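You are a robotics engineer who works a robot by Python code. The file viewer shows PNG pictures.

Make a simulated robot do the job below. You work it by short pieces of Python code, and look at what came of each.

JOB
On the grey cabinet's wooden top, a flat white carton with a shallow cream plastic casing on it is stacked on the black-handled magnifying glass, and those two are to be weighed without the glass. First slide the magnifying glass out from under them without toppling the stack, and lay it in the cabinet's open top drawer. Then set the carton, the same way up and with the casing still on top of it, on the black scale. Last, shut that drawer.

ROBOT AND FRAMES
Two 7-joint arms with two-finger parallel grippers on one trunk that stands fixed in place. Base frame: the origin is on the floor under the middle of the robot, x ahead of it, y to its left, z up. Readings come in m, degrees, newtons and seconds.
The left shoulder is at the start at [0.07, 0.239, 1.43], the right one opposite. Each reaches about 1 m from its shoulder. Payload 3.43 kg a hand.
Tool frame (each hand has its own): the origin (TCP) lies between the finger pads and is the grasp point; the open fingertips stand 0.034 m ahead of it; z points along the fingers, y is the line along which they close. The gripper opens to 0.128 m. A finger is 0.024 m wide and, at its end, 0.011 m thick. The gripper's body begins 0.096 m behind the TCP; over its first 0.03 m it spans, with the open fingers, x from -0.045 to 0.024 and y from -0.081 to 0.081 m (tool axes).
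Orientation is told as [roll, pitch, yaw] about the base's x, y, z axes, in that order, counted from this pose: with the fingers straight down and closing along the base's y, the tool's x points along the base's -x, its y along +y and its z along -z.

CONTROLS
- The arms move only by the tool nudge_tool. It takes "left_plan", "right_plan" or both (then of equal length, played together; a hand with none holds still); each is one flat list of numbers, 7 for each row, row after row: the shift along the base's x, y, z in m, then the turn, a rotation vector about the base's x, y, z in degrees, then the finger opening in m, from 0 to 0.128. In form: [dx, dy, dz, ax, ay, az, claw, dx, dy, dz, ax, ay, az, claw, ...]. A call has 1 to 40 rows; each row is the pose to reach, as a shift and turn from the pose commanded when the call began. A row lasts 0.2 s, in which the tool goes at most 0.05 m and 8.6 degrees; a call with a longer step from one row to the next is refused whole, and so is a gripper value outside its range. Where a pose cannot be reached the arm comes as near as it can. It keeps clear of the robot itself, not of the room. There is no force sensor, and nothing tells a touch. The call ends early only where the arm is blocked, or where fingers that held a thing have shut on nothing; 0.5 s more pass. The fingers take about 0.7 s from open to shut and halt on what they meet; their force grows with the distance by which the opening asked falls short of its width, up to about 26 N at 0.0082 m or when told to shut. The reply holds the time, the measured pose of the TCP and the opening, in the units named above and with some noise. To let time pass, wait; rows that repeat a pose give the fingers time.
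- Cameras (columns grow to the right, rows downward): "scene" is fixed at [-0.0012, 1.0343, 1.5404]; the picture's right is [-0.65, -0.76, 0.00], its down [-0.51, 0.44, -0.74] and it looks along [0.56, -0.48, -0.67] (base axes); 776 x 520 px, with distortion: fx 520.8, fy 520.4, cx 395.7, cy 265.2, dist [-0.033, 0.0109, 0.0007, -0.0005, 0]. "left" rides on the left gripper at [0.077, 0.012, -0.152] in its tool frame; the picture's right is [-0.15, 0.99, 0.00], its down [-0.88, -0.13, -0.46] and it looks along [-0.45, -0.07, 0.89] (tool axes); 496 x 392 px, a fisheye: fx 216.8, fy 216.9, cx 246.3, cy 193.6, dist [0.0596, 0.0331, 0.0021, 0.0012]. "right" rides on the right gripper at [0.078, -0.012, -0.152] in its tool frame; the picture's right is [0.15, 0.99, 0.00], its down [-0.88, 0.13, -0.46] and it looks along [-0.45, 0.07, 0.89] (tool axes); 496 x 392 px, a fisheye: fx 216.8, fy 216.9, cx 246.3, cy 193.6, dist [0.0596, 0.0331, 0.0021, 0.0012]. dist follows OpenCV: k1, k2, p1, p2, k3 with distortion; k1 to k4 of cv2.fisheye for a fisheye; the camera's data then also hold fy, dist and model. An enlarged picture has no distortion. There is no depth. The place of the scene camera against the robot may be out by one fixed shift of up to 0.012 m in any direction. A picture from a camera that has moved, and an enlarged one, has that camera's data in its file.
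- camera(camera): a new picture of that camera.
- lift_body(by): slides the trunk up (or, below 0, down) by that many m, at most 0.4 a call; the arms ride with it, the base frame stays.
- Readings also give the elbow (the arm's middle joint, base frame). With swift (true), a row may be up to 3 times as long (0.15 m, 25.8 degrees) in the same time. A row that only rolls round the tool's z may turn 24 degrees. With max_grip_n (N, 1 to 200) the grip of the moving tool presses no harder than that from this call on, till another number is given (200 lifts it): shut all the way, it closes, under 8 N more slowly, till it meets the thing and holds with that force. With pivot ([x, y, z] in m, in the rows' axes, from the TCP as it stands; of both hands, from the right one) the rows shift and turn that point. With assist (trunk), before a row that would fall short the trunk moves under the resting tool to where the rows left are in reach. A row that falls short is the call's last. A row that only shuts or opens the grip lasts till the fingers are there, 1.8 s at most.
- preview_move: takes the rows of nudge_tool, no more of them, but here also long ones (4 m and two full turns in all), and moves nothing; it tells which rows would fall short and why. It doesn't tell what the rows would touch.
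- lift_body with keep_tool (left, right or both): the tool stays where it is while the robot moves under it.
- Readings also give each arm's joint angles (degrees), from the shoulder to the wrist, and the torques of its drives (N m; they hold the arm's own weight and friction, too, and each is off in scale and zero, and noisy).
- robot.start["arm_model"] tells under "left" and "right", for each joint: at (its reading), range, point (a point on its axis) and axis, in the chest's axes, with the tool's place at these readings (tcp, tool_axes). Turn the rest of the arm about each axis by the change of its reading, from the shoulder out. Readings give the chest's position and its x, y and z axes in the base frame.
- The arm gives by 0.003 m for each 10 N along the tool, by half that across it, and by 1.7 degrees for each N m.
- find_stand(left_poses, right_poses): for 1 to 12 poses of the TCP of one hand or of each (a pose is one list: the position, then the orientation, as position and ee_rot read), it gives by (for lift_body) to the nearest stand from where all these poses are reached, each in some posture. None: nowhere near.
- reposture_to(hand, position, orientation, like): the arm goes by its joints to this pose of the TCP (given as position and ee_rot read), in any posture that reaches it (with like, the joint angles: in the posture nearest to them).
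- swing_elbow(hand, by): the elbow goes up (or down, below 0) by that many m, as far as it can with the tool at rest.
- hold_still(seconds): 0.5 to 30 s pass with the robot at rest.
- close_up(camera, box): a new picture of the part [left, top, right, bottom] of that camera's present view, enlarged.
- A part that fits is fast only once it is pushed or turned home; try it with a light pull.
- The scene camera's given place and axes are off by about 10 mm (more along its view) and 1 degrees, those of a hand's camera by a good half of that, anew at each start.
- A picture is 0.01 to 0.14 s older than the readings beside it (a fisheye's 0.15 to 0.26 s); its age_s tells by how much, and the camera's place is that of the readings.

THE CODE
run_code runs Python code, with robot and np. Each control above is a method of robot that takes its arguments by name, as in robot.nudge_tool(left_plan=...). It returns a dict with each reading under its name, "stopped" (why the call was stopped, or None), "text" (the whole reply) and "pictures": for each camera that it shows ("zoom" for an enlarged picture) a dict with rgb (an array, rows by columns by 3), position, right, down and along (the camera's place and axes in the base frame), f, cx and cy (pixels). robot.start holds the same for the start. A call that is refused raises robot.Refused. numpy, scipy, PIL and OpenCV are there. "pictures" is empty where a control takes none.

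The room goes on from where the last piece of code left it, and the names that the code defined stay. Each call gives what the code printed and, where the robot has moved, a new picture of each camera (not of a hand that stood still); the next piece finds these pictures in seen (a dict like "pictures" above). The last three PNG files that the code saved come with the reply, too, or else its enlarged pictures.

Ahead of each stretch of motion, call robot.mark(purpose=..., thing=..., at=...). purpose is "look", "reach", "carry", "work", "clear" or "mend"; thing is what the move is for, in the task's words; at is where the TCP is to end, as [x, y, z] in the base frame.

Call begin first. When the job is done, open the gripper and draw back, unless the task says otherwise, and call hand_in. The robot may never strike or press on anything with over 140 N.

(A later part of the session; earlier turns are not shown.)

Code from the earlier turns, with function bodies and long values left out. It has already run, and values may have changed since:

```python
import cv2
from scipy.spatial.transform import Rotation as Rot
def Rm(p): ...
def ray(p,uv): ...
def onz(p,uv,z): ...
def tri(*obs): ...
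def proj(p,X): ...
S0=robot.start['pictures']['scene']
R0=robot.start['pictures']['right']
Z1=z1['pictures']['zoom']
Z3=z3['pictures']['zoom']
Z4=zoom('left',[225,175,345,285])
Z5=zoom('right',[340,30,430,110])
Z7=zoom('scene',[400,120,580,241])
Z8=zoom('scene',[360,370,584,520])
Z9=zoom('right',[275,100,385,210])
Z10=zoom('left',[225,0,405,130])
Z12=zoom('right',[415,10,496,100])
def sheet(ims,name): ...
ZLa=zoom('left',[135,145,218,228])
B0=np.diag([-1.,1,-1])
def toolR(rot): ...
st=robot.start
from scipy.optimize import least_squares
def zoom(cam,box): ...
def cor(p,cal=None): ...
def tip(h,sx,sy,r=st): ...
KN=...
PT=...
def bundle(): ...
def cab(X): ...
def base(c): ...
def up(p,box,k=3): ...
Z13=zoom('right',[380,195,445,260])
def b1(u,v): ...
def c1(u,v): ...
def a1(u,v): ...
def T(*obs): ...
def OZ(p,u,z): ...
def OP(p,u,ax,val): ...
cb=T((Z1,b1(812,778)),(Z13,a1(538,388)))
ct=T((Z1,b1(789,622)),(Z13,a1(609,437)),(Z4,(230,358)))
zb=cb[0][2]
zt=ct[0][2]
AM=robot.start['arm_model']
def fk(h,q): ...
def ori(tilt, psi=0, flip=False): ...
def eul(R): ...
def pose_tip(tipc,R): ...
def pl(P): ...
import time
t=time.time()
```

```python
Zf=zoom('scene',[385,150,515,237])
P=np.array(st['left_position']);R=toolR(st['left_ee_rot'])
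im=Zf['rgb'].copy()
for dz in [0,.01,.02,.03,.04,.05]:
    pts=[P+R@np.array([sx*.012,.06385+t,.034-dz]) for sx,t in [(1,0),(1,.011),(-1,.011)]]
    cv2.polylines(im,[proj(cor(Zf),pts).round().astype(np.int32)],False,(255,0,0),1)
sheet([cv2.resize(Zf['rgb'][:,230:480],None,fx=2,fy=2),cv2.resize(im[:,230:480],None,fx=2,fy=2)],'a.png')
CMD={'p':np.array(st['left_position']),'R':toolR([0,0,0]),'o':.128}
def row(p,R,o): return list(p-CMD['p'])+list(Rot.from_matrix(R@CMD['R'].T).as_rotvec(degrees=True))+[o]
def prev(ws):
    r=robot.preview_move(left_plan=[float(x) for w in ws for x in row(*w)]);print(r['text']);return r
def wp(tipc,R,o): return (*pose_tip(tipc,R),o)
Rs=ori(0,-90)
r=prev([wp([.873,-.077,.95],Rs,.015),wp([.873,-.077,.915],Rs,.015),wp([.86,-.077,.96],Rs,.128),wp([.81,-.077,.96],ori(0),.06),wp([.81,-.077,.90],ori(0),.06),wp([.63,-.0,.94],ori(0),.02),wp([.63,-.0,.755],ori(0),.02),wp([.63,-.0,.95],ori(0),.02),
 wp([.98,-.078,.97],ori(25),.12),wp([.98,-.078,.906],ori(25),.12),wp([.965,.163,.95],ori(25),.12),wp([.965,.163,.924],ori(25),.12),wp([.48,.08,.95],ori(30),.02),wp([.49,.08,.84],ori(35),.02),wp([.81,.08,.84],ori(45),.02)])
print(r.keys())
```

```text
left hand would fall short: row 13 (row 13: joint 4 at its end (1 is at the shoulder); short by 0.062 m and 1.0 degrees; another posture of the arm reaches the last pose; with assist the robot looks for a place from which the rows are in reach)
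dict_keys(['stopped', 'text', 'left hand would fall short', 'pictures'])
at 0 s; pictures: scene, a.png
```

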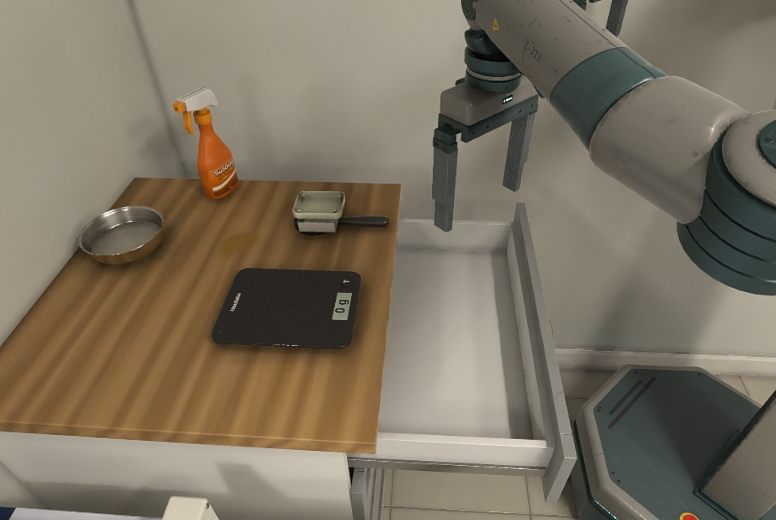

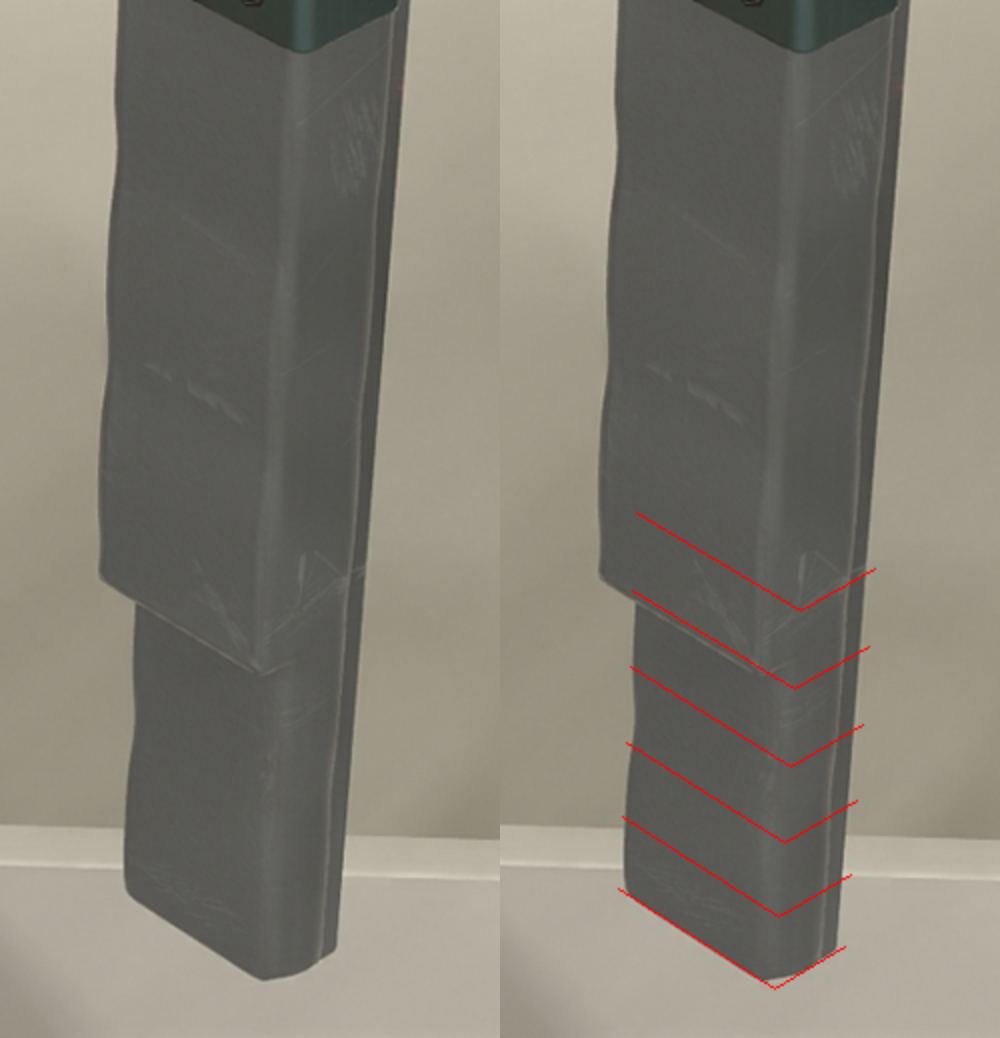

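```python
from scipy.optimize import minimize
ch=np.array(st['chest position'])
def rr(x):
    p,R,pts=fk('right',x[:7]);off=ch+[0,0,x[7]/100];return cab(p+.034*R[:,2]+off),cab(pts[3]+off),cab(R[:,2])
for vmin in [-.365,-.5]:
  best=None
  for k in range(4):
    x0=np.r_[90,-20,[-90,90,-60,60][k],40,0,0,0,-35]
    s=minimize(lambda x:-100*rr(x)[0][0],x0,bounds=AM['right']['range']+[[-60,0]],constraints=[{'type':'eq','fun':lambda x:100*(rr(x)[0][1:]-[-.077,.912])},{'type':'ineq','fun':lambda x:100*(rr(x)[1][1]-vmin)}],method='SLSQP',options={'maxiter':300})
    if best is None or s.fun<best.fun: best=s
  print(vmin,best.x.round(1),rr(best.x))
Zw=zoom('scene',[545,320,675,407])
print([OZ(Zw,(100,y),0) for y in (270,290,310)])
```

```text
-0.365 [ 89.4 -23.  -90.   54.    0.4  -5.5   0.  -51.5] (array([ 0.8341, -0.077 ,  0.912 ]), array([ 0.2896, -0.3479,  0.912 ]), array([ 0.8951,  0.4459, -0.0005]))
-0.5 [ 89.4 -23.  -90.   54.    0.4  -5.5   0.  -51.5] (array([ 0.8341, -0.077 ,  0.912 ]), array([ 0.2896, -0.3479,  0.912 ]), array([ 0.8951,  0.4459, -0.0005]))
[array([ 0.2272, -0.437 ,  0.    ]), array([ 0.2298, -0.4219,  0.    ]), array([ 0.2323, -0.407 ,  0.    ])]
at 0 s; pictures: 069_zoom.png
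```

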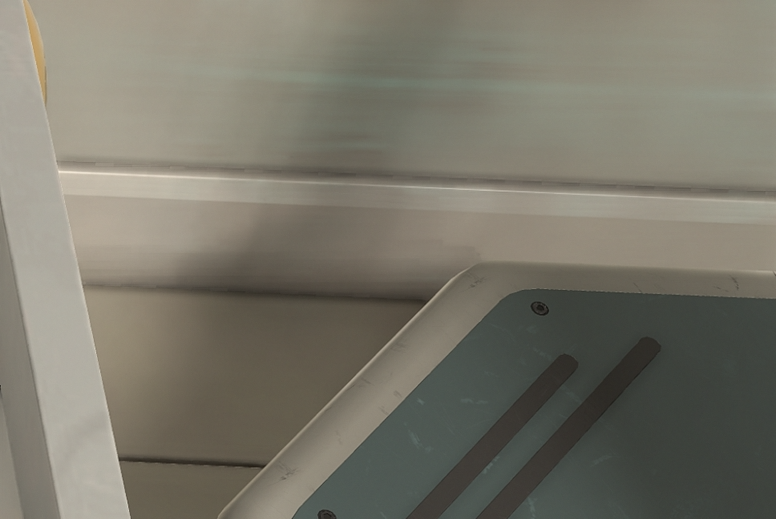

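```python
from scipy.interpolate import PchipInterpolator
def path(ws,v=.2,w=35,minrows=2):
    # smooth rows through the waypoints (p,R,opening), eased at both ends
    K=np.array([[0,0,0,0,0,0,CMD['o']]]+[row(*x) for x in ws])
    d=np.diff(K,axis=0);dt=np.maximum(np.maximum(np.linalg.norm(d[:,:3],axis=1)/v,np.linalg.norm(d[:,3:6],axis=1)/w),1e-3)
    t=np.r_[0,np.cumsum(dt)];f=PchipInterpolator(t,K)
    n=max(minrows,int(np.ceil(t[-1]/.2))+2)
    while True:
        wt=np.minimum(1,np.minimum(np.arange(1,n+1),np.arange(n,0,-1))/3);s=np.cumsum(wt)/wt.sum()*t[-1]
        rows=f(s);rows[-1]=K[-1];A=np.vstack([K[0],rows]);e=np.diff(A,axis=0)
        if np.linalg.norm(e[:,:3],axis=1).max()<.049 and np.linalg.norm(e[:,3:6],axis=1).max()<8.4: break
        n+=1
    rows[:,6]=np.clip(rows[:,6],0,.128);return rows
def run(rows,**kw):
    global last
    rows=np.array(rows,float)
    r=robot.nudge_tool(left_plan=[float(x) for x in rows.ravel()],**kw);last=r
    CMD['p']=CMD['p']+rows[-1,:3];CMD['R']=Rot.from_rotvec(rows[-1,3:6],degrees=True).as_matrix()@CMD['R'];CMD['o']=rows[-1,6]
    R=toolR(r['left_ee_rot'])
    print('rows',len(rows),'stopped',r['stopped'],'tip',cab(np.array(r['left_position'])+.034*R[:,2]),'cmd tip',cab(CMD['p']+.034*CMD['R'][:,2]))
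    print('\n'.join(l for l in r['text'].split('\n') if not l.startswith('right_')))
    return r
def go(ws,v=.2,w=35,minrows=2,**kw): return run(path(ws,v,w,minrows),**kw)
def mark(purpose,thing,w): robot.mark(purpose=purpose,thing=thing,at=[round(float(x),4) for x in w[0]])
ws=[wp([.845,-.06,.98],ori(0,-86),.015),wp([.869,-.077,.93],Rs,.015)]
mark('reach','magnifying glass',ws[-1])
r=go(ws,v=.18)
```

```text
rows 13 stopped None tip [ 0.8208 -0.0416  1.0086] cmd tip [ 0.869 -0.077  0.93 ]
clock: 3.5
left_position: [0.6098, 0.551, 1.0426]
left_ee_rot: [-0.1, -0.1, -36.4]
left_opening: 0.0169
left_joint angles: [-65.3, 142.8, 1.6, 79.1, 150.9, -34.6, -45.9]
left_joint torques: [25.03, 7.32, 2.67, -5.03, -0.06, -0.1, -0.1]
left_elbow: [0.3952, 0.4979, 1.5449]
left hand out of reach, approached as far as the arm can: row 9 (row 9: joint 1 at its end (1 is at the shoulder); short by 0.007 m and 1.0 degrees)
left joints allow a turn about the tool's z of: [130.0, -220.0]
trunk travel left (down, up): [-0.91, 0.03]
chest position: [0.0059, 0.0027, 1.4306]
chest axes: [[1.0, -0.0001, -0.0042], [0.0001, 1.0, -0.0024], [0.0042, 0.0024, 1.0]]
at 3 s; pictures: scene, left
```

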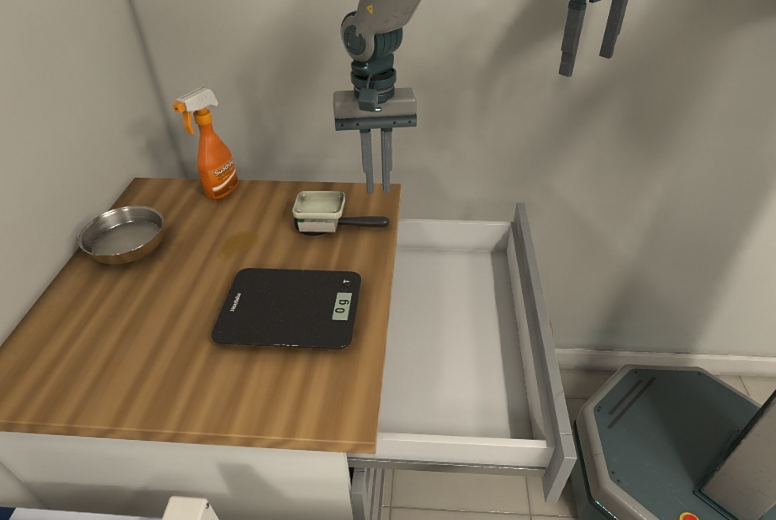

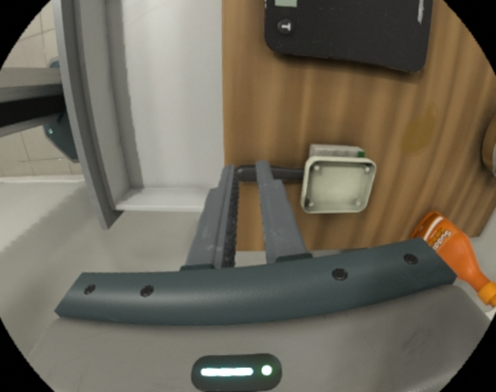

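```python
def sync(r):
    CMD['p']=np.array(r['left_position']);CMD['R']=toolR(r['left_ee_rot'])
sync(last);CMD['o']=.015
L1=seen['left'];L1['cam']='left';r1=last
ZA=zoom('left',[296,132,381,217]);ZB=zoom('left',[222,132,307,217]);ZC=zoom('scene',[320,140,450,227]);ZD=zoom('left',[250,0,333,83])
sheet([ZA['rgb'],ZB['rgb'],ZD['rgb']],'a.png');sheet([ZC['rgb']],'b.png')
print(robot.preview_move(left_plan=[float(x) for x in path(ws).ravel()])['text'])
rng=np.array(AM['left']['range'])
def ik(P,q0,fix=None,dz=0):
    def f(q):
        p,R,_=fk('left',q);r=list((p+ch+[0,0,dz-.003]-P[0])*1000)+list(Rot.from_matrix(R@P[1].T).as_rotvec(degrees=True)*3)
        if fix: r.append(q[fix[0]]-fix[1])
        return r
    s=least_squares(f,np.clip(q0,rng[:,0]+.1,rng[:,1]-.1),bounds=(rng[:,0],rng[:,1]),max_nfev=60);return s.x,s.cost
keys={'now':(CMD['p'],CMD['R']),'spread':pose_tip([.873,-.077,.915],Rs),'handle':pose_tip([.81,-.077,.90],ori(0)),'drawer':pose_tip([.63,0,.755],ori(0)),'carton':pose_tip([.98,-.078,.906],ori(25)),'scale':pose_tip([.965,.163,.924],ori(25)),'push0':pose_tip([.49,.08,.84],ori(20)),'push1':pose_tip([.81,.08,.84],ori(40))}
for n,P in keys.items():
    for q3 in [-140,-110,-80,-50,-20,0,20,50,80,110]:
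        for q0 in ([70,35,q3,70,90,-50,0],[-55,130,q3,70,150,-40,-40]):
            q,c=ik(P,q0,(2,q3))
            if c<.5: print(n,q.round(0),cab(fk('left',q)[2][3]+ch).round(2));break
```

```text
left hand would fall short: row 1, 2, 3, 4, 5 (row 1: joint 1 at its end (1 is at the shoulder); short by 0.008 m and 1.0 degrees; another posture of the arm reaches the last pose; with assist the robot looks for a place from which the rows are in reach)
now [ 103.   55. -140.   77.  109.  -55.  -24.] [0.64 0.18 1.47]
now [  87.   61. -110.   77.   94.  -67.  -21.] [0.64 0.21 1.41]
now [ 68.  62. -80.  77.  82. -79. -22.] [0.63 0.23 1.35]
now [ 50.  58. -50.  77.  70. -90. -25.] [0.61 0.22 1.29]
now [  38.   47.  -20.   77.   52. -105.  -33.] [0.58 0.19 1.22]
now [  35.   36.   -0.   77.   32. -115.  -44.] [0.56 0.14 1.17]
now [  50.    4.   50.   77.  -37. -113.  -92.] [ 0.5  -0.08  1.18]
now [ 68.  -4.  80.  77. 113.  93.  73.] [ 0.5  -0.16  1.28]
now [ 87.  -2. 110.  77.  89.  70.  68.] [ 0.53 -0.17  1.4 ]
spread [  86.   42. -140.   48.  129.  -51.  -51.] [0.64 0.08 1.38]
spread [  76.   47. -110.   48.  104.  -61.  -45.] [0.64 0.11 1.34]
spread [ 64.  47. -80.  48.  83. -71. -44.] [0.63 0.13 1.3 ]
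spread [ 53.  44. -50.  48.  63. -82. -48.] [0.61 0.12 1.25]
spread [ 45.  36. -20.  48.  39. -91. -55.] [0.58 0.1  1.21]
spread [ 44.  28.  -0.  48.  20. -96. -63.] [0.57 0.06 1.18]
spread [ 45.  21.  20.  48.  -1. -98. -73.] [0.55 0.02 1.18]
spread [ 53.  11.  50.  48. -33. -93. -88.] [ 0.54 -0.05  1.2 ]
spread [ 64.   5.  80.  48. 118.  82.  81.] [ 0.54 -0.1   1.25]
spread [ 76.   6. 110.  48.  89.  67.  78.] [ 0.56 -0.11  1.32]
handle [  89.   46. -140.   67.  115.  -44.   56.] [0.65 0.11 1.4 ]
handle [  76.   52. -110.   67.   94.  -58.   60.] [0.64 0.15 1.35]
handle [ 60.  53. -80.  67.  79. -70.  59.] [0.62 0.18 1.3 ]
handle [ 45.  49. -50.  67.  63. -82.  55.] [0.6  0.18 1.23]
handle [ 35.  38. -20.  67.  43. -95.  45.] [0.56 0.15 1.17]
handle [  32.   28.   -0.   67.   24. -102.   34.] [0.53 0.1  1.13]
handle [  35.   17.   20.   67.    2. -106.   20.] [0.5  0.03 1.11]
handle [  45.    2.   50.   67.  -32. -100.   -2.] [ 0.47 -0.07  1.14]
handle [ 60.  -5.  80.  67. -59. -85. -17.] [ 0.48 -0.14  1.22]
handle [ 76.  -3. 110.  67.  96.  66. 157.] [ 0.52 -0.17  1.31]
drawer [  74.   51. -140.   91.   68.  -29.  103.] [0.63 0.16 1.33]
drawer [  56.   58. -110.   91.   64.  -43.   92.] [0.61 0.22 1.28]
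drawer [ 36.  59. -80.  91.  59. -55.  84.] [0.57 0.26 1.23]
drawer [ 17.  54. -50.  91.  52. -67.  75.] [0.53 0.28 1.18]
drawer [  4.  41. -20.  91.  40. -81.  61.] [0.45 0.28 1.1 ]
drawer [  1.  26.  -0.  91.  27. -91.  45.] [0.38 0.23 1.05]
drawer [  4.  10.  20.  91.   8. -98.  25.] [0.32 0.14 1.01]
drawer [ 17.  -9.  50.  91. -19. -95.  -4.] [ 0.29 -0.02  1.03]
drawer [ 36. -18.  80.  91. -39. -82. -26.] [ 0.33 -0.13  1.1 ]
drawer [ 56. -16. 110.  91. 126.  65. 136.] [ 0.4  -0.19  1.19]
carton [  82.   40. -140.   46.  102.  -32.   60.] [0.64 0.07 1.36]
carton [  72.   45. -110.   46.   79.  -43.   60.] [0.63 0.1  1.32]
carton [ 61.  45. -80.  46.  61. -52.  56.] [0.62 0.12 1.28]
carton [ 51.  42. -50.  46.  43. -60.  48.] [0.6  0.12 1.24]
carton [ 44.  34. -20.  46.  23. -67.  37.] [0.58 0.09 1.19]
carton [ 43.  27.  -0.  46.   8. -69.  28.] [0.56 0.06 1.17]
carton [ 44.  20.  20.  46.  -8. -69.  18.] [0.54 0.02 1.17]
carton [ 51.  11.  50.  46. -33. -64.   3.] [ 0.53 -0.04  1.19]
carton [ 61.   6.  80.  46. -57. -54.  -8.] [ 0.54 -0.09  1.23]
carton [ 72.   7. 110.  46.  97.  41. 165.] [ 0.56 -0.1   1.29]
scale [  88.   67. -140.   64.   89.  -26.   55.] [0.62 0.26 1.4 ]
scale [  71.   71. -110.   64.   78.  -35.   53.] [0.61 0.29 1.37]
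scale [ 51.  72. -80.  64.  70. -42.  49.] [0.59 0.31 1.33]
scale [ 33.  69. -50.  64.  62. -50.  45.] [0.58 0.32 1.3 ]
scale [ 20.  61. -20.  64.  50. -60.  36.] [0.55 0.31 1.24]
scale [ 17.  52.   0.  64.  38. -68.  27.] [0.54 0.28 1.19]
scale [ 20.  40.  20.  64.  22. -75.  14.] [0.52 0.23 1.14]
scale [ 33.  25.  50.  64.  -7. -79. -11.] [0.52 0.11 1.13]
scale [ 51.  17.  80.  64. -34. -70. -34.] [0.55 0.01 1.19]
scale [ 71.  18. 110.  64. 122.  53. 127.] [ 0.6  -0.03  1.29]
push0 [  64.   59. -140.  132.    9.  -74.  152.] [0.62 0.23 1.31]
push0 [  41.   67. -110.  132.   10.  -77.  137.] [0.58 0.3  1.28]
push0 [ 16.  68. -80. 132.  10. -79. 125.] [0.53 0.35 1.25]
push0 [ -7.  63. -50. 132.  10. -81. 111.] [0.48 0.39 1.21]
push0 [-26.  47. -20. 132.   8. -85.  88.] [0.36 0.41 1.15]
push0 [-31.  25.  -0. 132.   4. -88.  61.] [0.23 0.37 1.08]
push0 [-26.  -2.  20. 132.  -2. -89.  27.] [0.1  0.23 1.03]
push1 [  75.   62. -140.   95.   10.  -51.  141.] [0.63 0.23 1.35]
push1 [  55.   68. -110.   95.   11.  -53.  125.] [0.6  0.29 1.31]
push1 [ 33.  69. -80.  95.  11. -55. 113.] [0.57 0.32 1.28]
push1 [ 12.  65. -50.  95.  10. -57.  99.] [0.53 0.34 1.23]
push1 [ -4.  53. -20.  95.   8. -60.  79.] [0.47 0.35 1.16]
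push1 [ -8.  38.  -0.  95.   5. -62.  58.] [0.4  0.32 1.09]
push1 [ -4.  20.  20.  95.   1. -63.  31.] [0.33 0.23 1.03]
push1 [ 12.  -2.  50.  95.  -6. -62.  -7.] [0.3  0.05 1.02]
push1 [ 33. -12.  80.  95. -10. -57. -40.] [ 0.34 -0.09  1.08]
push1 [ 55. -10. 110.  95. -10. -52. -73.] [ 0.43 -0.15  1.18]
at 3 s; pictures: scene, a.png, b.png
```

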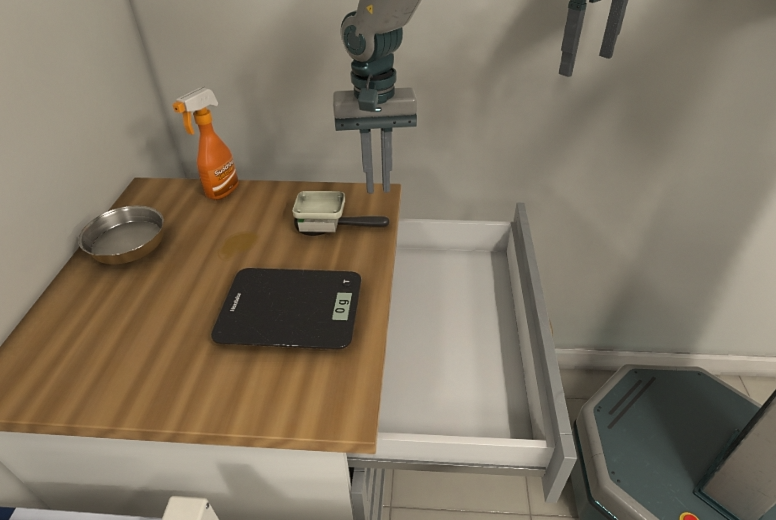

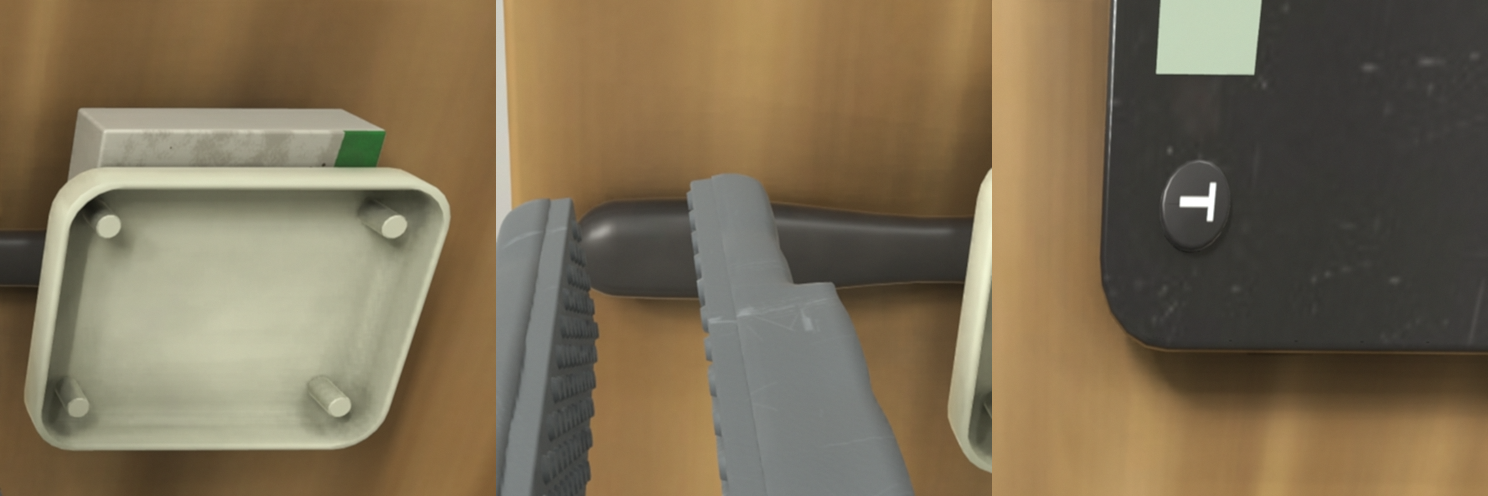

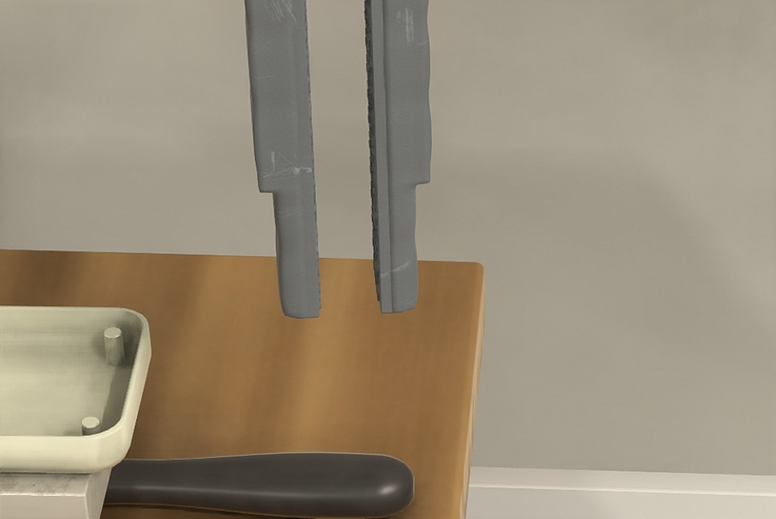

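```python
qn=np.array(last['left_joint angles'])
for tipc in ([.83,-.045,1.01],[.85,-.06,1.01]):
  for q3 in [-130,-110,-80,-50]:
    q,c=ik(pose_tip(tipc,Rs),[70,50,q3,70,90,-60,-25],(2,q3))
    tr=[]
    for s in np.linspace(0,1,11):
        p,R,_=fk('left',qn+(q-qn)*s);tr.append(cab(p+ch+.034*R[:,2]))
    tr=np.array(tr);print(tipc,q.round(0),tr.min(0).round(3),tr.max(0).round(3))
PT['T'].append((ZD,(208,202)));PT['lcdA'].append((ZD,(262,75)));PT['lcdB'].append((ZD,(164,73)))
PT['p1']=[(Z1,b1(251,125)),(Z13,a1(432,755)),(ZA,(339,405))]
PT['p2']=[(Z1,b1(872,133)),(Z13,a1(363,603)),(ZA,(78,406))]
PT['p3']=[(Z1,b1(804,402)),(Z13,a1(574,508)),(ZA,(109,225))]
PT['p4']=[(Z1,b1(160,392)),(Z13,a1(633,670)),(ZA,(393,226))]
PT['cb1']=[(Z1,b1(812,778)),(Z13,a1(538,388)),(ZA,(79,108))]
PT['ct1']=[(Z1,b1(789,622)),(Z13,a1(609,437)),(ZA,(104,130))]
PT['cb2']=[(Z1,b1(171,768)),(ZA,(342,109))]
PT['ct2']=[(Z1,b1(139,610)),(ZA,(385,131))]
KN.append((ZC,(381,313),tip('left',1,-1,r1)));KN.append((ZC,(319,317),tip('left',1,1,r1)))
W=bundle()
for n in W: print(n,cab(W[n]))
```

```text
[0.83, -0.045, 1.01] [  98.   57. -130.   75.  105.  -59.  -33.] [ 0.738 -0.045  0.899] [0.896 0.366 1.151]
[0.83, -0.045, 1.01] [  87.   60. -110.   75.   95.  -68.  -31.] [ 0.763 -0.045  0.925] [0.895 0.345 1.151]
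[0.83, -0.045, 1.01] [ 69.  61. -80.  75.  83. -79. -32.] [ 0.788 -0.045  0.954] [0.889 0.315 1.145]
[0.83, -0.045, 1.01] [ 52.  57. -50.  75.  69. -91. -35.] [ 0.805 -0.045  0.972] [0.879 0.284 1.134]
[0.85, -0.06, 1.01] [  96.   53. -130.   68.  109.  -60.  -37.] [ 0.748 -0.06   0.884] [0.901 0.375 1.15 ]
[0.85, -0.06, 1.01] [  86.   57. -110.   68.   97.  -68.  -35.] [ 0.774 -0.06   0.913] [0.902 0.355 1.151]
[0.85, -0.06, 1.01] [ 70.  58. -80.  68.  83. -79. -35.] [ 0.802 -0.06   0.943] [0.898 0.325 1.146]
[0.85, -0.06, 1.01] [ 54.  53. -50.  68.  68. -91. -38.] [ 0.816 -0.06   0.961] [0.89  0.297 1.139]
scene [-0.0101  0.013   0.0085] [0.3327 0.3995 0.8923]
left [ 0.0029 -0.0001  0.0117] [-0.2428 -0.3612 -0.1386]
right [-0.0022  0.0017  0.0004] [-0.0945 -0.0612  0.4228]
T [0.5375 0.6855 0.9178] [0.0004, 0.0008, 0.0002, 0.0005, 0.0005]
p1 [0.7641 0.6134 0.946 ] [0.0002, 0.0003, 0.0001]
p2 [0.7156 0.5646 0.9471] [0.0, 0.0, 0.0]
p3 [0.6797 0.6004 0.9474] [0.0002, 0.0004, 0.0002]
p4 [0.7285 0.649  0.9462] [0.0003, 0.0005, 0.0004]
lcdA [0.5286 0.7117 0.9149] [0.001, 0.0002, 0.0003, 0.0006, 0.0008]
lcdB [0.5111 0.6943 0.9152] [0.0004, 0.0002, 0.0004, 0.0006, 0.0004]
lcdC [0.4691 0.7367 0.9158] [0.0002, 0.0002]
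lcdD [0.4866 0.7537 0.9156] [0.0006, 0.0006]
dfL_out [0.1026 0.6344 0.8645] [0.0002, 0.0002, 0.0002]
dfL_in [0.1141 0.6466 0.8652] [0.0003, 0.0008, 0.0008]
dfL_seam_out [0.1274 0.6091 0.8642] [0.0006, 0.0011, 0.0009]
dfL_seam_in [0.1391 0.6213 0.8646] [0.0004, 0.0005, 0.0005]
dfR_out [0.5207 0.2112 0.8658] [0.0001, 0.0002, 0.0002]
dfR_in [0.5328 0.2224 0.8647] [0.0004, 0.0002, 0.0003]
dfR_seam_out [0.4955 0.2364 0.8661] [0.001, 0.0003, 0.0011]
topL [0.288  0.8334 0.8966] [0.0006, 0.0001, 0.0006]
cb1 [0.6655 0.6138 0.9127] [0.0002, 0.0002, 0.0002]
ct1 [0.6659 0.6142 0.9334] [0.0002, 0.0002, 0.0004]
cb2 [0.7151 0.6625 0.9106] [0.0, 0.0]
ct2 [0.7156 0.6627 0.9315] [0.0002, 0.0002]
known [0.0003, 0.0013, 0.0004, 0.0008, 0.0003, 0.0009, 0.0007, 0.0004, 0.0004, 0.0009, 0.0017, 0.0013, 0.0003]
T [0.8648 0.1046 0.9178]
p1 [ 0.9741 -0.1065  0.946 ]
p2 [ 0.9052 -0.1068  0.9471]
p3 [ 0.9052 -0.0561  0.9474]
p4 [ 0.974  -0.0562  0.9462]
lcdA [0.877  0.1295 0.9149]
lcdB [0.8523 0.1296 0.9152]
lcdC [0.8526 0.1893 0.9158]
lcdD [0.8771 0.1889 0.9156]
dfL_out [0.5211 0.3761 0.8645]
dfL_in [0.5379 0.3765 0.8652]
dfL_seam_out [0.5208 0.3406 0.8642]
dfL_seam_in [0.5377 0.341  0.8646]
dfR_out [ 0.5175 -0.2188  0.8658]
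dfR_in [ 0.534  -0.2194  0.8647]
dfR_seam_out [ 0.5175 -0.1832  0.8661]
topL [0.7929 0.3857 0.8966]
cb1 [ 0.9045 -0.0366  0.9127]
ct1 [ 0.9051 -0.0366  0.9334]
cb2 [ 0.9741 -0.0372  0.9106]
ct2 [ 0.9746 -0.0374  0.9315]
at 3 s; pictures: none, as the robot has not moved
```

```python
w=wp([.85,-.068,1.01],Rs,.015)
mark('reach','magnifying glass',w)
try:
    r=robot.reposture_to(hand='left',position=[float(x) for x in w[0]],orientation=[0,0,-45],like=[60,54,-60,68,74,-87,-37]);last=r
    print(r['text']);CMD['p'],CMD['R']=w[0],w[1]
except robot.Refused as e: print('refused',e)
```

```text
clock: 10.6
left_position: [0.65, 0.5519, 1.0441]
left_ee_rot: [-0.1, 0.0, -44.8]
left_opening: 0.0169
left_joint angles: [58.7, 55.1, -58.7, 69.1, 72.0, -88.1, -35.3]
left_joint torques: [21.81, 10.57, 8.83, 2.07, 0.15, -0.07, -0.15]
left_elbow: [0.3063, 0.5738, 1.3074]
right_position: [0.5129, 0.0972, 1.1771]
right_ee_rot: [-0.1, 0.1, 0.1]
right_opening: 0.128
right_joint angles: [128.8, -15.2, -140.4, 98.9, -37.3, 37.7, -112.2]
right_joint torques: [21.29, 9.81, 3.92, -1.81, 0.07, 0.08, 0.18]
right_elbow: [0.4017, -0.1071, 1.6668]
trunk travel left (down, up): [-0.91, 0.03]
chest position: [0.0064, 0.0041, 1.4285]
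chest axes: [[1.0, 0.0, -0.0041], [0.0, 1.0, -0.0025], [0.0041, 0.0025, 1.0]]
at 11 s; pictures: scene, left
```

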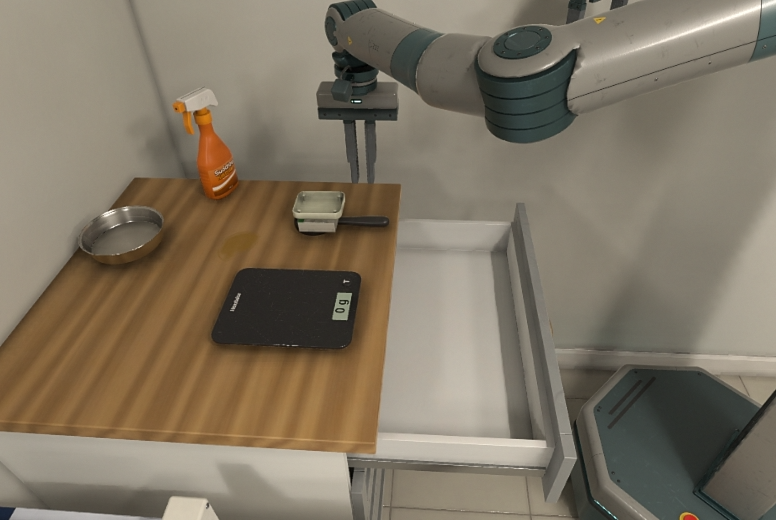

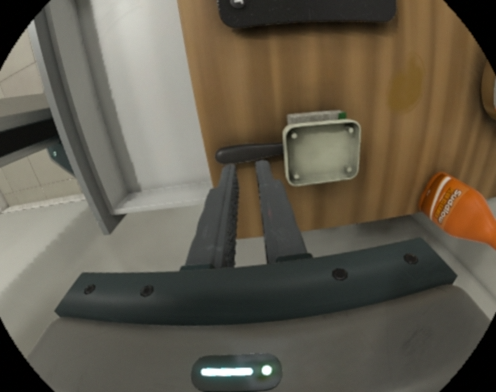

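```python
r2=last
ZE=zoom('left',[278,108,365,195]);ZF=zoom('left',[208,112,293,197])
def safe(ws,v=.2,w=35,minrows=2,**kw):
    rows=path(ws,v,w,minrows);t=robot.preview_move(left_plan=[float(x) for x in rows.ravel()])['text']
    if 'would fall short: row' in t: print(t);return None
    return run(rows,**kw)
ws=[wp([.868,-.079,.928],Rs,.015)]
mark('reach','magnifying glass',ws[-1])
r3=safe(ws,v=.12)
ZG=zoom('left',[270,110,400,240]);ZH=zoom('left',[170,130,290,250]);ZI=zoom('scene',[275,170,405,257])
sheet([ZE['rgb'],ZF['rgb']],'a.png');sheet([ZG['rgb'],ZH['rgb']],'b.png');sheet([ZI['rgb']],'c.png')
```

```text
rows 6 stopped None tip [ 0.8667 -0.0801  0.9284] cmd tip [ 0.868 -0.079  0.928]
clock: 12.3
left_position: [0.6696, 0.5563, 0.9624]
left_ee_rot: [-0.3, 0.1, -44.8]
left_opening: 0.0139
left_joint angles: [55.8, 47.8, -59.2, 54.7, 69.5, -80.5, -42.3]
left_joint torques: [23.37, 9.67, 7.65, 2.34, -0.04, -0.1, -0.12]
left_elbow: [0.3334, 0.5388, 1.2704]
left joints allow a turn about the tool's z of: [130.0, -220.0]
trunk travel left (down, up): [-0.91, 0.03]
chest position: [0.0066, 0.004, 1.4285]
chest axes: [[1.0, 0.0, -0.0043], [0.0, 1.0, -0.0024], [0.0043, 0.0024, 1.0]]
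at 12 s; pictures: scene, left, a.png, b.png, c.png
```

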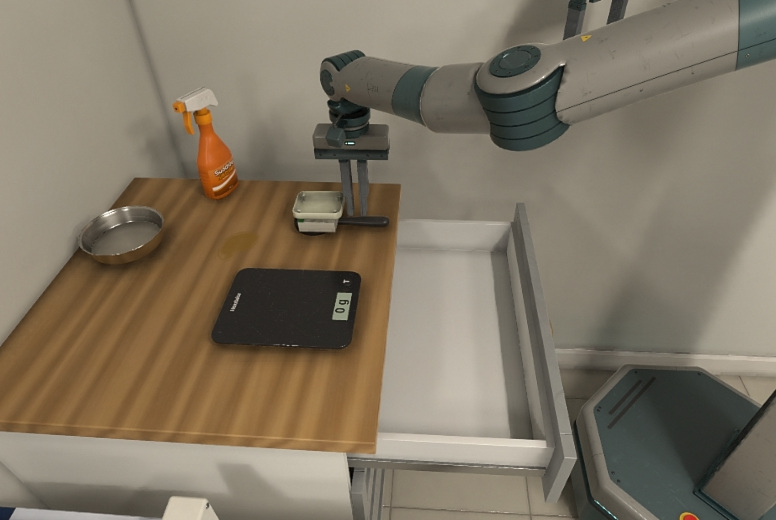

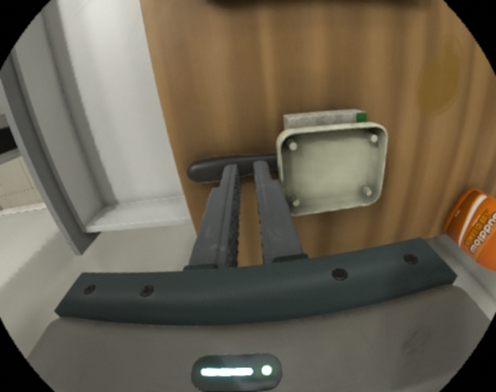

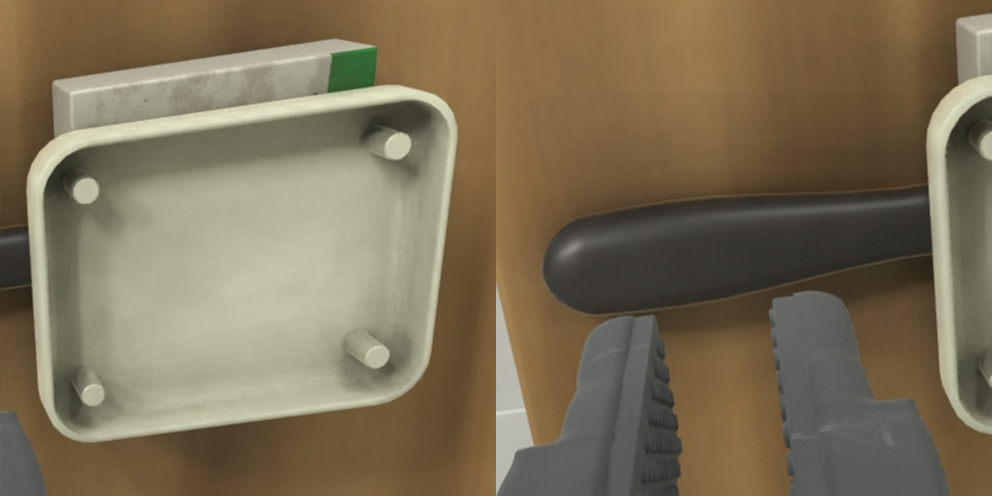

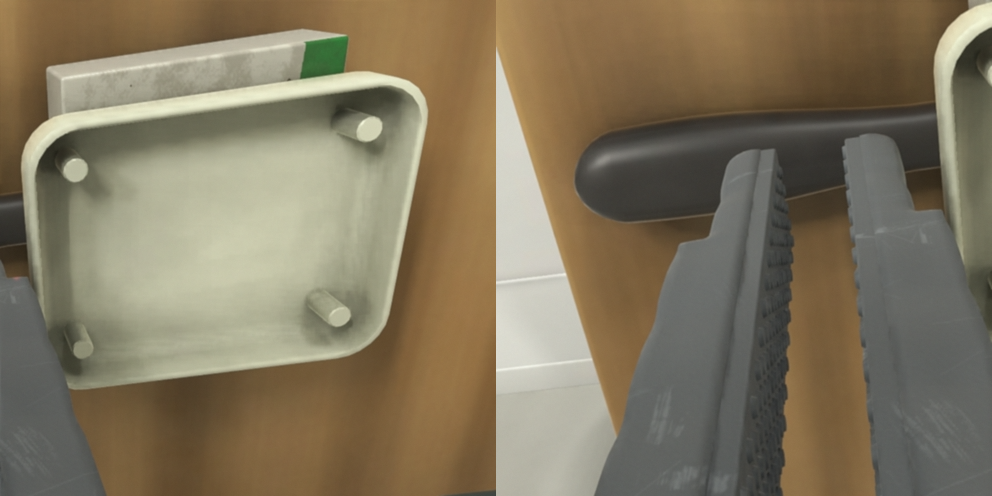

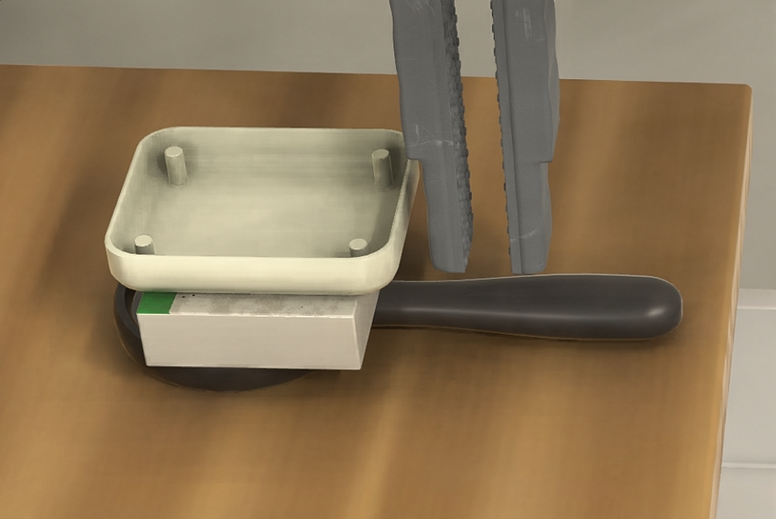

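```python
for n,a,b in [('p1',(377,357),(338,315)),('p2',(92,395),(83,349)),('p3',(86,191),(74,169)),('p4',(398,146),(370,128))]:
    PT[n]+=[(ZE,a),(ZG,b)]
PT['cb1']+=[(ZE,(53,81)),(ZG,(47,67))];PT['ct1']+=[(ZE,(72,93)),(ZG,(62,79))]
PT['cb2']+=[(ZE,(337,39)),(ZG,(301,29))];PT['ct2']+=[(ZE,(377,46)),(ZG,(349,35))]
KN+=[(ZI,(512,275),tip('left',1,-1,r3)),(ZI,(465,273),tip('left',1,1,r3)),(ZH,(278,149),tip('left',1,-1,r3)),(ZH,(349,138),tip('left',1,1,r3))]
import io,contextlib
with contextlib.redirect_stdout(io.StringIO()) as f: W=bundle()
print('\n'.join(l for l in f.getvalue().split('\n') if l[:2] in('sc','le','ri','kn','p1','p3','cb')))
for n in ['p1','p2','p3','p4','cb1','ct1','cb2','ct2','lcdA','topL']: print(n,cab(W[n]))
def edges(p,u):
    # silhouette rays of the handle in the plane u=const
    q=cor(p);vs=np.linspace(-.11,-.05,601);P=np.array([base([u,v,.907]) for v in vs]);uv=proj(q,P).astype(np.float32)
    c=cv2.remap(p['rgb'].astype(np.float32),uv[:,0:1].copy(),uv[:,1:2].copy(),cv2.INTER_LINEAR)[:,0]
    sat=(c[:,0]-c[:,2])/(c[:,0]+1);m=np.where(sat<.36)[0]
    return cab(q['position']),vs[m[0]],vs[m[-1]]
for u in [.812,.82,.83,.84,.85,.855,.86,.87,.88,.89]:
    obs=[edges(p,u) for p in (Z1,ZF,Z13)]
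    A=[];b=[];A2=[];b2=[]
    for o,v0,v1 in obs:
        k=(o[1]-(v0+v1)/2)/(o[2]-.907);A.append([1,-k]);b.append((v0+v1)/2);A2.append([1,k*k]);b2.append(((v1-v0)/2)**2)
    c=np.linalg.lstsq(np.array(A),b,rcond=None)[0];s=np.sqrt(np.abs(np.linalg.lstsq(np.array(A2),b2,rcond=None)[0]))
    print(u,'v %.4f zc %.4f a %.4f b %.4f top %.4f bot %.4f'%(c[0],.907+c[1],s[0],s[1],.907+c[1]+s[1],.907+c[1]-s[1]))
print('rim',[OZ(ZG,a,.9485) for a in [(25,230),(412,220),(230,372),(230,90)]])
```

```text
scene [-0.0068  0.0111  0.0067] [0.1897 0.1659 0.8658]
left [0.0012 0.0009 0.011 ] [-0.0606 -0.0407 -0.215 ]
right [-0.0029  0.0014  0.0007] [-0.1804  0.1409  0.3463]
p1 [0.7631 0.6156 0.9466] [0.0004, 0.0002, 0.0019, 0.0014, 0.0013]
p3 [0.679  0.6023 0.9481] [0.0002, 0.0004, 0.0019, 0.0013, 0.0007]
cb1 [0.6649 0.6158 0.9133] [0.0004, 0.0002, 0.002, 0.0014, 0.0009]
cb2 [0.7138 0.6644 0.9117] [0.0002, 0.0015, 0.0015, 0.0006]
known [0.0012, 0.0016, 0.0005, 0.0006, 0.0002, 0.0007, 0.0007, 0.0004, 0.0006, 0.0013, 0.0009, 0.0008, 0.0008, 0.0009, 0.0012, 0.0012, 0.0023]
p1 [ 0.9749 -0.1043  0.9466]
p2 [ 0.9063 -0.1047  0.9475]
p3 [ 0.906  -0.0542  0.9481]
p4 [ 0.9747 -0.0541  0.9472]
cb1 [ 0.9056 -0.0348  0.9133]
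ct1 [ 0.9062 -0.035   0.9341]
cb2 [ 0.9745 -0.0349  0.9117]
ct2 [ 0.975  -0.0349  0.9329]
lcdA [0.8768 0.1308 0.9159]
topL [0.7921 0.3872 0.898 ]
0.812 v -0.0827 zc 0.9075 a 0.0164 b 0.0058 top 0.9132 bot 0.9017
0.82 v -0.0818 zc 0.9084 a 0.0177 b 0.0051 top 0.9135 bot 0.9033
0.83 v -0.0817 zc 0.9083 a 0.0179 b 0.0050 top 0.9133 bot 0.9034
0.84 v -0.0784 zc 0.9090 a 0.0121 b 0.0087 top 0.9177 bot 0.9003
0.85 v -0.0784 zc 0.9088 a 0.0116 b 0.0085 top 0.9173 bot 0.9003
0.855 v -0.0783 zc 0.9088 a 0.0112 b 0.0082 top 0.9169 bot 0.9006
0.86 v -0.0820 zc 0.9080 a 0.0173 b 0.0068 top 0.9148 bot 0.9013
0.87 v -0.0821 zc 0.9079 a 0.0165 b 0.0073 top 0.9152 bot 0.9006
0.88 v -0.0785 zc 0.9083 a 0.0085 b 0.0066 top 0.9149 bot 0.9017
0.89 v -0.0785 zc 0.9080 a 0.0078 b 0.0061 top 0.9141 bot 0.9020
rim [array([ 0.8938, -0.0671,  0.9485]), array([ 0.9874, -0.0775,  0.9485]), array([ 0.9464, -0.1157,  0.9485]), array([ 0.9416, -0.0404,  0.9485])]
at 12 s; pictures: none, as the robot has not moved
```

```python
ws=[wp([.8745,-.078,.921],Rs,.015),wp([.875,-.078,.9145],Rs,.015)]
mark('reach','magnifying glass',ws[-1])
r4=safe(ws,v=.03)
def jac(h,q):
    J=[]
    for i in range(7):
        d=np.zeros(7);d[i]=.01;p1,R1,_=fk(h,q+d);p0,R0_,_=fk(h,q-d);J.append((p1+.034*R1[:,2]-p0-.034*R0_[:,2])/np.radians(.02))
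    return np.array(J)
def force(r,r0):
    J=jac('left',np.array(r['left_joint angles']));dt=np.array(r['left_joint torques'])-np.array(r0['left_joint torques'])
    return cab(-np.linalg.lstsq(J,dt,rcond=None)[0])
print('force on hand',force(r4,r3))
ZH2=zoom('left',[170,130,290,250]);ZI2=zoom('scene',[275,170,405,257])
sheet([ZH2['rgb'],ZI2['rgb']],'a.png')
```

```text
rows 5 stopped None tip [ 0.8745 -0.0769  0.9163] cmd tip [ 0.875  -0.078   0.9145]
clock: 13.4
left_position: [0.6729, 0.5641, 0.9503]
left_ee_rot: [-0.3, 0.1, -44.9]
left_opening: 0.014
left_joint angles: [55.9, 46.2, -59.1, 50.3, 69.3, -79.1, -45.0]
left_joint torques: [22.39, 8.64, 6.54, 1.98, -0.05, 0.22, -0.16]
left_elbow: [0.3444, 0.5274, 1.2647]
left joints allow a turn about the tool's z of: [120.0, -220.0]
trunk travel left (down, up): [-0.91, 0.03]
chest position: [0.0064, 0.0039, 1.4285]
chest axes: [[1.0, 0.0, -0.0042], [0.0, 1.0, -0.0024], [0.0042, 0.0024, 1.0]]
force on hand [-1.1214  0.9549  3.3934]
at 13 s; pictures: scene, left, a.png
```

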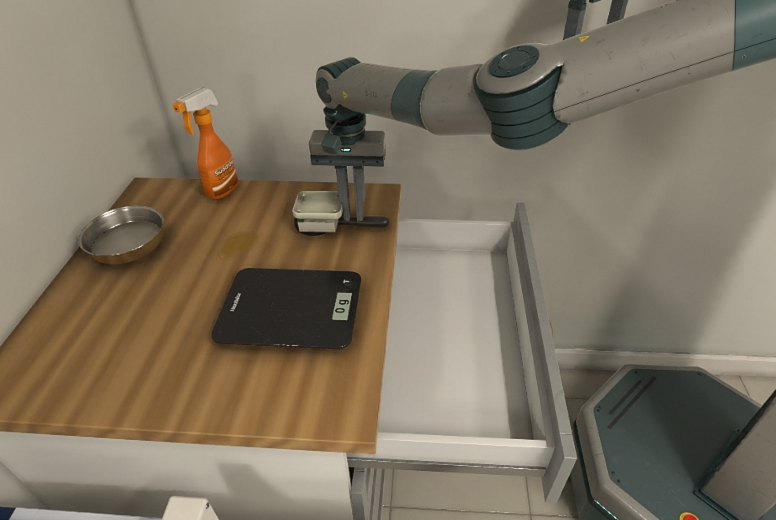

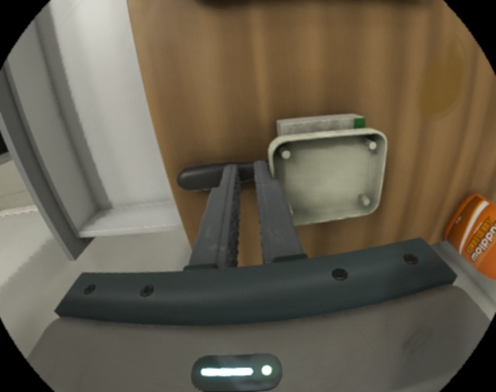

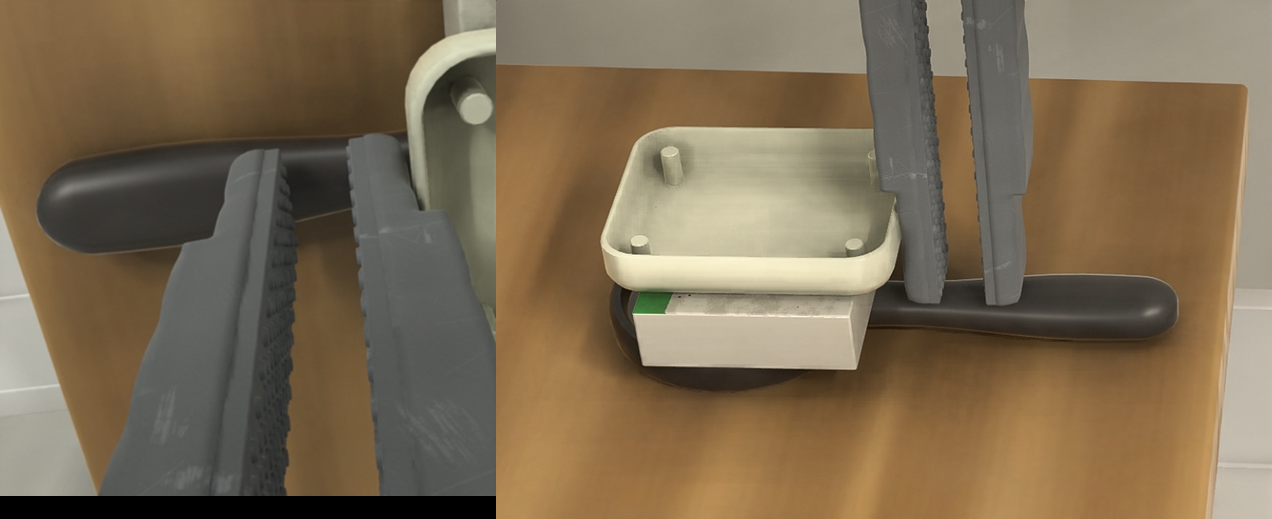

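```python
w=wp([.872,-.078,.914],Rs,.05)
mark('work','magnifying glass',w)
e=np.array(row(*w));s=np.array([0,0,0,0,0,0,.015])
rows=np.array([s+(e-s)*k/4 for k in range(1,5)]);rows[:,2]=e[2]
r5=run(rows)
print('force on hand',force(r5,r3))
ZH3=zoom('left',[140,80,400,270]);ZI3=zoom('scene',[275,170,405,257])
sheet([ZH3['rgb'],ZI3['rgb']],'a.png')
```

```text
rows 4 stopped None tip [ 0.8729 -0.0784  0.9175] cmd tip [ 0.872 -0.078  0.914]
clock: 14.7
left_position: [0.6727, 0.5619, 0.9515]
left_ee_rot: [-0.1, -0.1, -44.9]
left_opening: 0.0497
left_joint angles: [55.6, 46.5, -59.0, 51.2, 69.2, -79.0, -44.4]
left_joint torques: [19.56, 8.65, 4.8, 1.89, 0.26, -0.32, -0.15]
left_elbow: [0.3385, 0.5283, 1.2656]
left joints allow a turn about the tool's z of: [120.0, -220.0]
trunk travel left (down, up): [-0.91, 0.03]
chest position: [0.0062, 0.0029, 1.4294]
chest axes: [[1.0, 0.0, -0.0037], [0.0, 1.0, -0.0021], [0.0037, 0.0021, 1.0]]
force on hand [ 1.4303 -0.6486  5.7501]
at 15 s; pictures: scene, left, a.png
```

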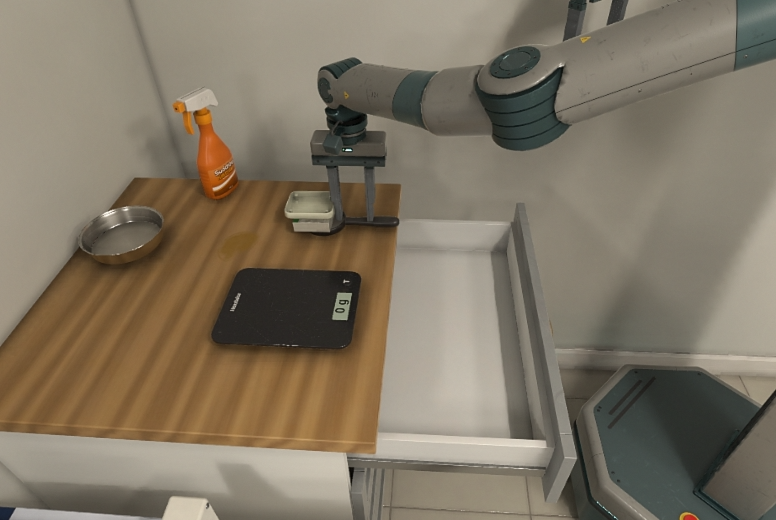

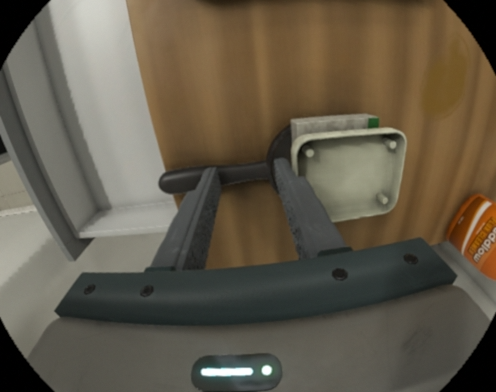

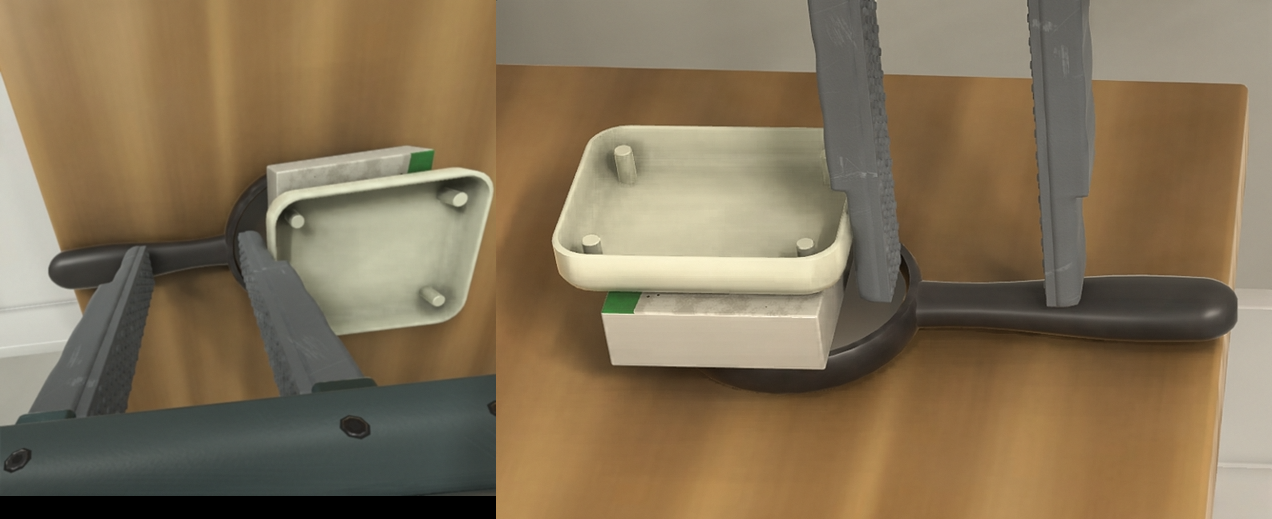

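```python
w=wp([.8695,-.078,.9138],Rs,.121)
mark('work','magnifying glass',w)
e=np.array(row(*w));rows=np.array([e,e]);rows[0,:6]*=.5
r6=run(rows)
print('force on hand',force(r6,r3))
ZH4=zoom('left',[110,70,450,280]);ZI4=zoom('scene',[260,160,430,274])
sheet([ZH4['rgb'],ZI4['rgb']],'a.png')
```

```text
rows 2 stopped None tip [ 0.8702 -0.077   0.9151] cmd tip [ 0.8695 -0.078   0.9138]
clock: 15.5
left_position: [0.67, 0.5612, 0.9491]
left_ee_rot: [-0.6, -0.1, -45.3]
left_opening: 0.1213
left_joint angles: [55.4, 46.6, -59.0, 51.5, 69.5, -79.3, -44.7]
left_joint torques: [19.59, 9.67, 5.72, 1.95, -0.05, -0.13, -0.1]
left_elbow: [0.3391, 0.5316, 1.2668]
left joints allow a turn about the tool's z of: [120.0, -220.0]
trunk travel left (down, up): [-0.91, 0.03]
chest position: [0.0063, 0.003, 1.4294]
chest axes: [[1.0, -0.0001, -0.0039], [0.0001, 1.0, -0.0021], [0.0039, 0.0021, 1.0]]
force on hand [ 0.6448 -1.2325  5.1024]
at 16 s; pictures: scene, left, a.png
```

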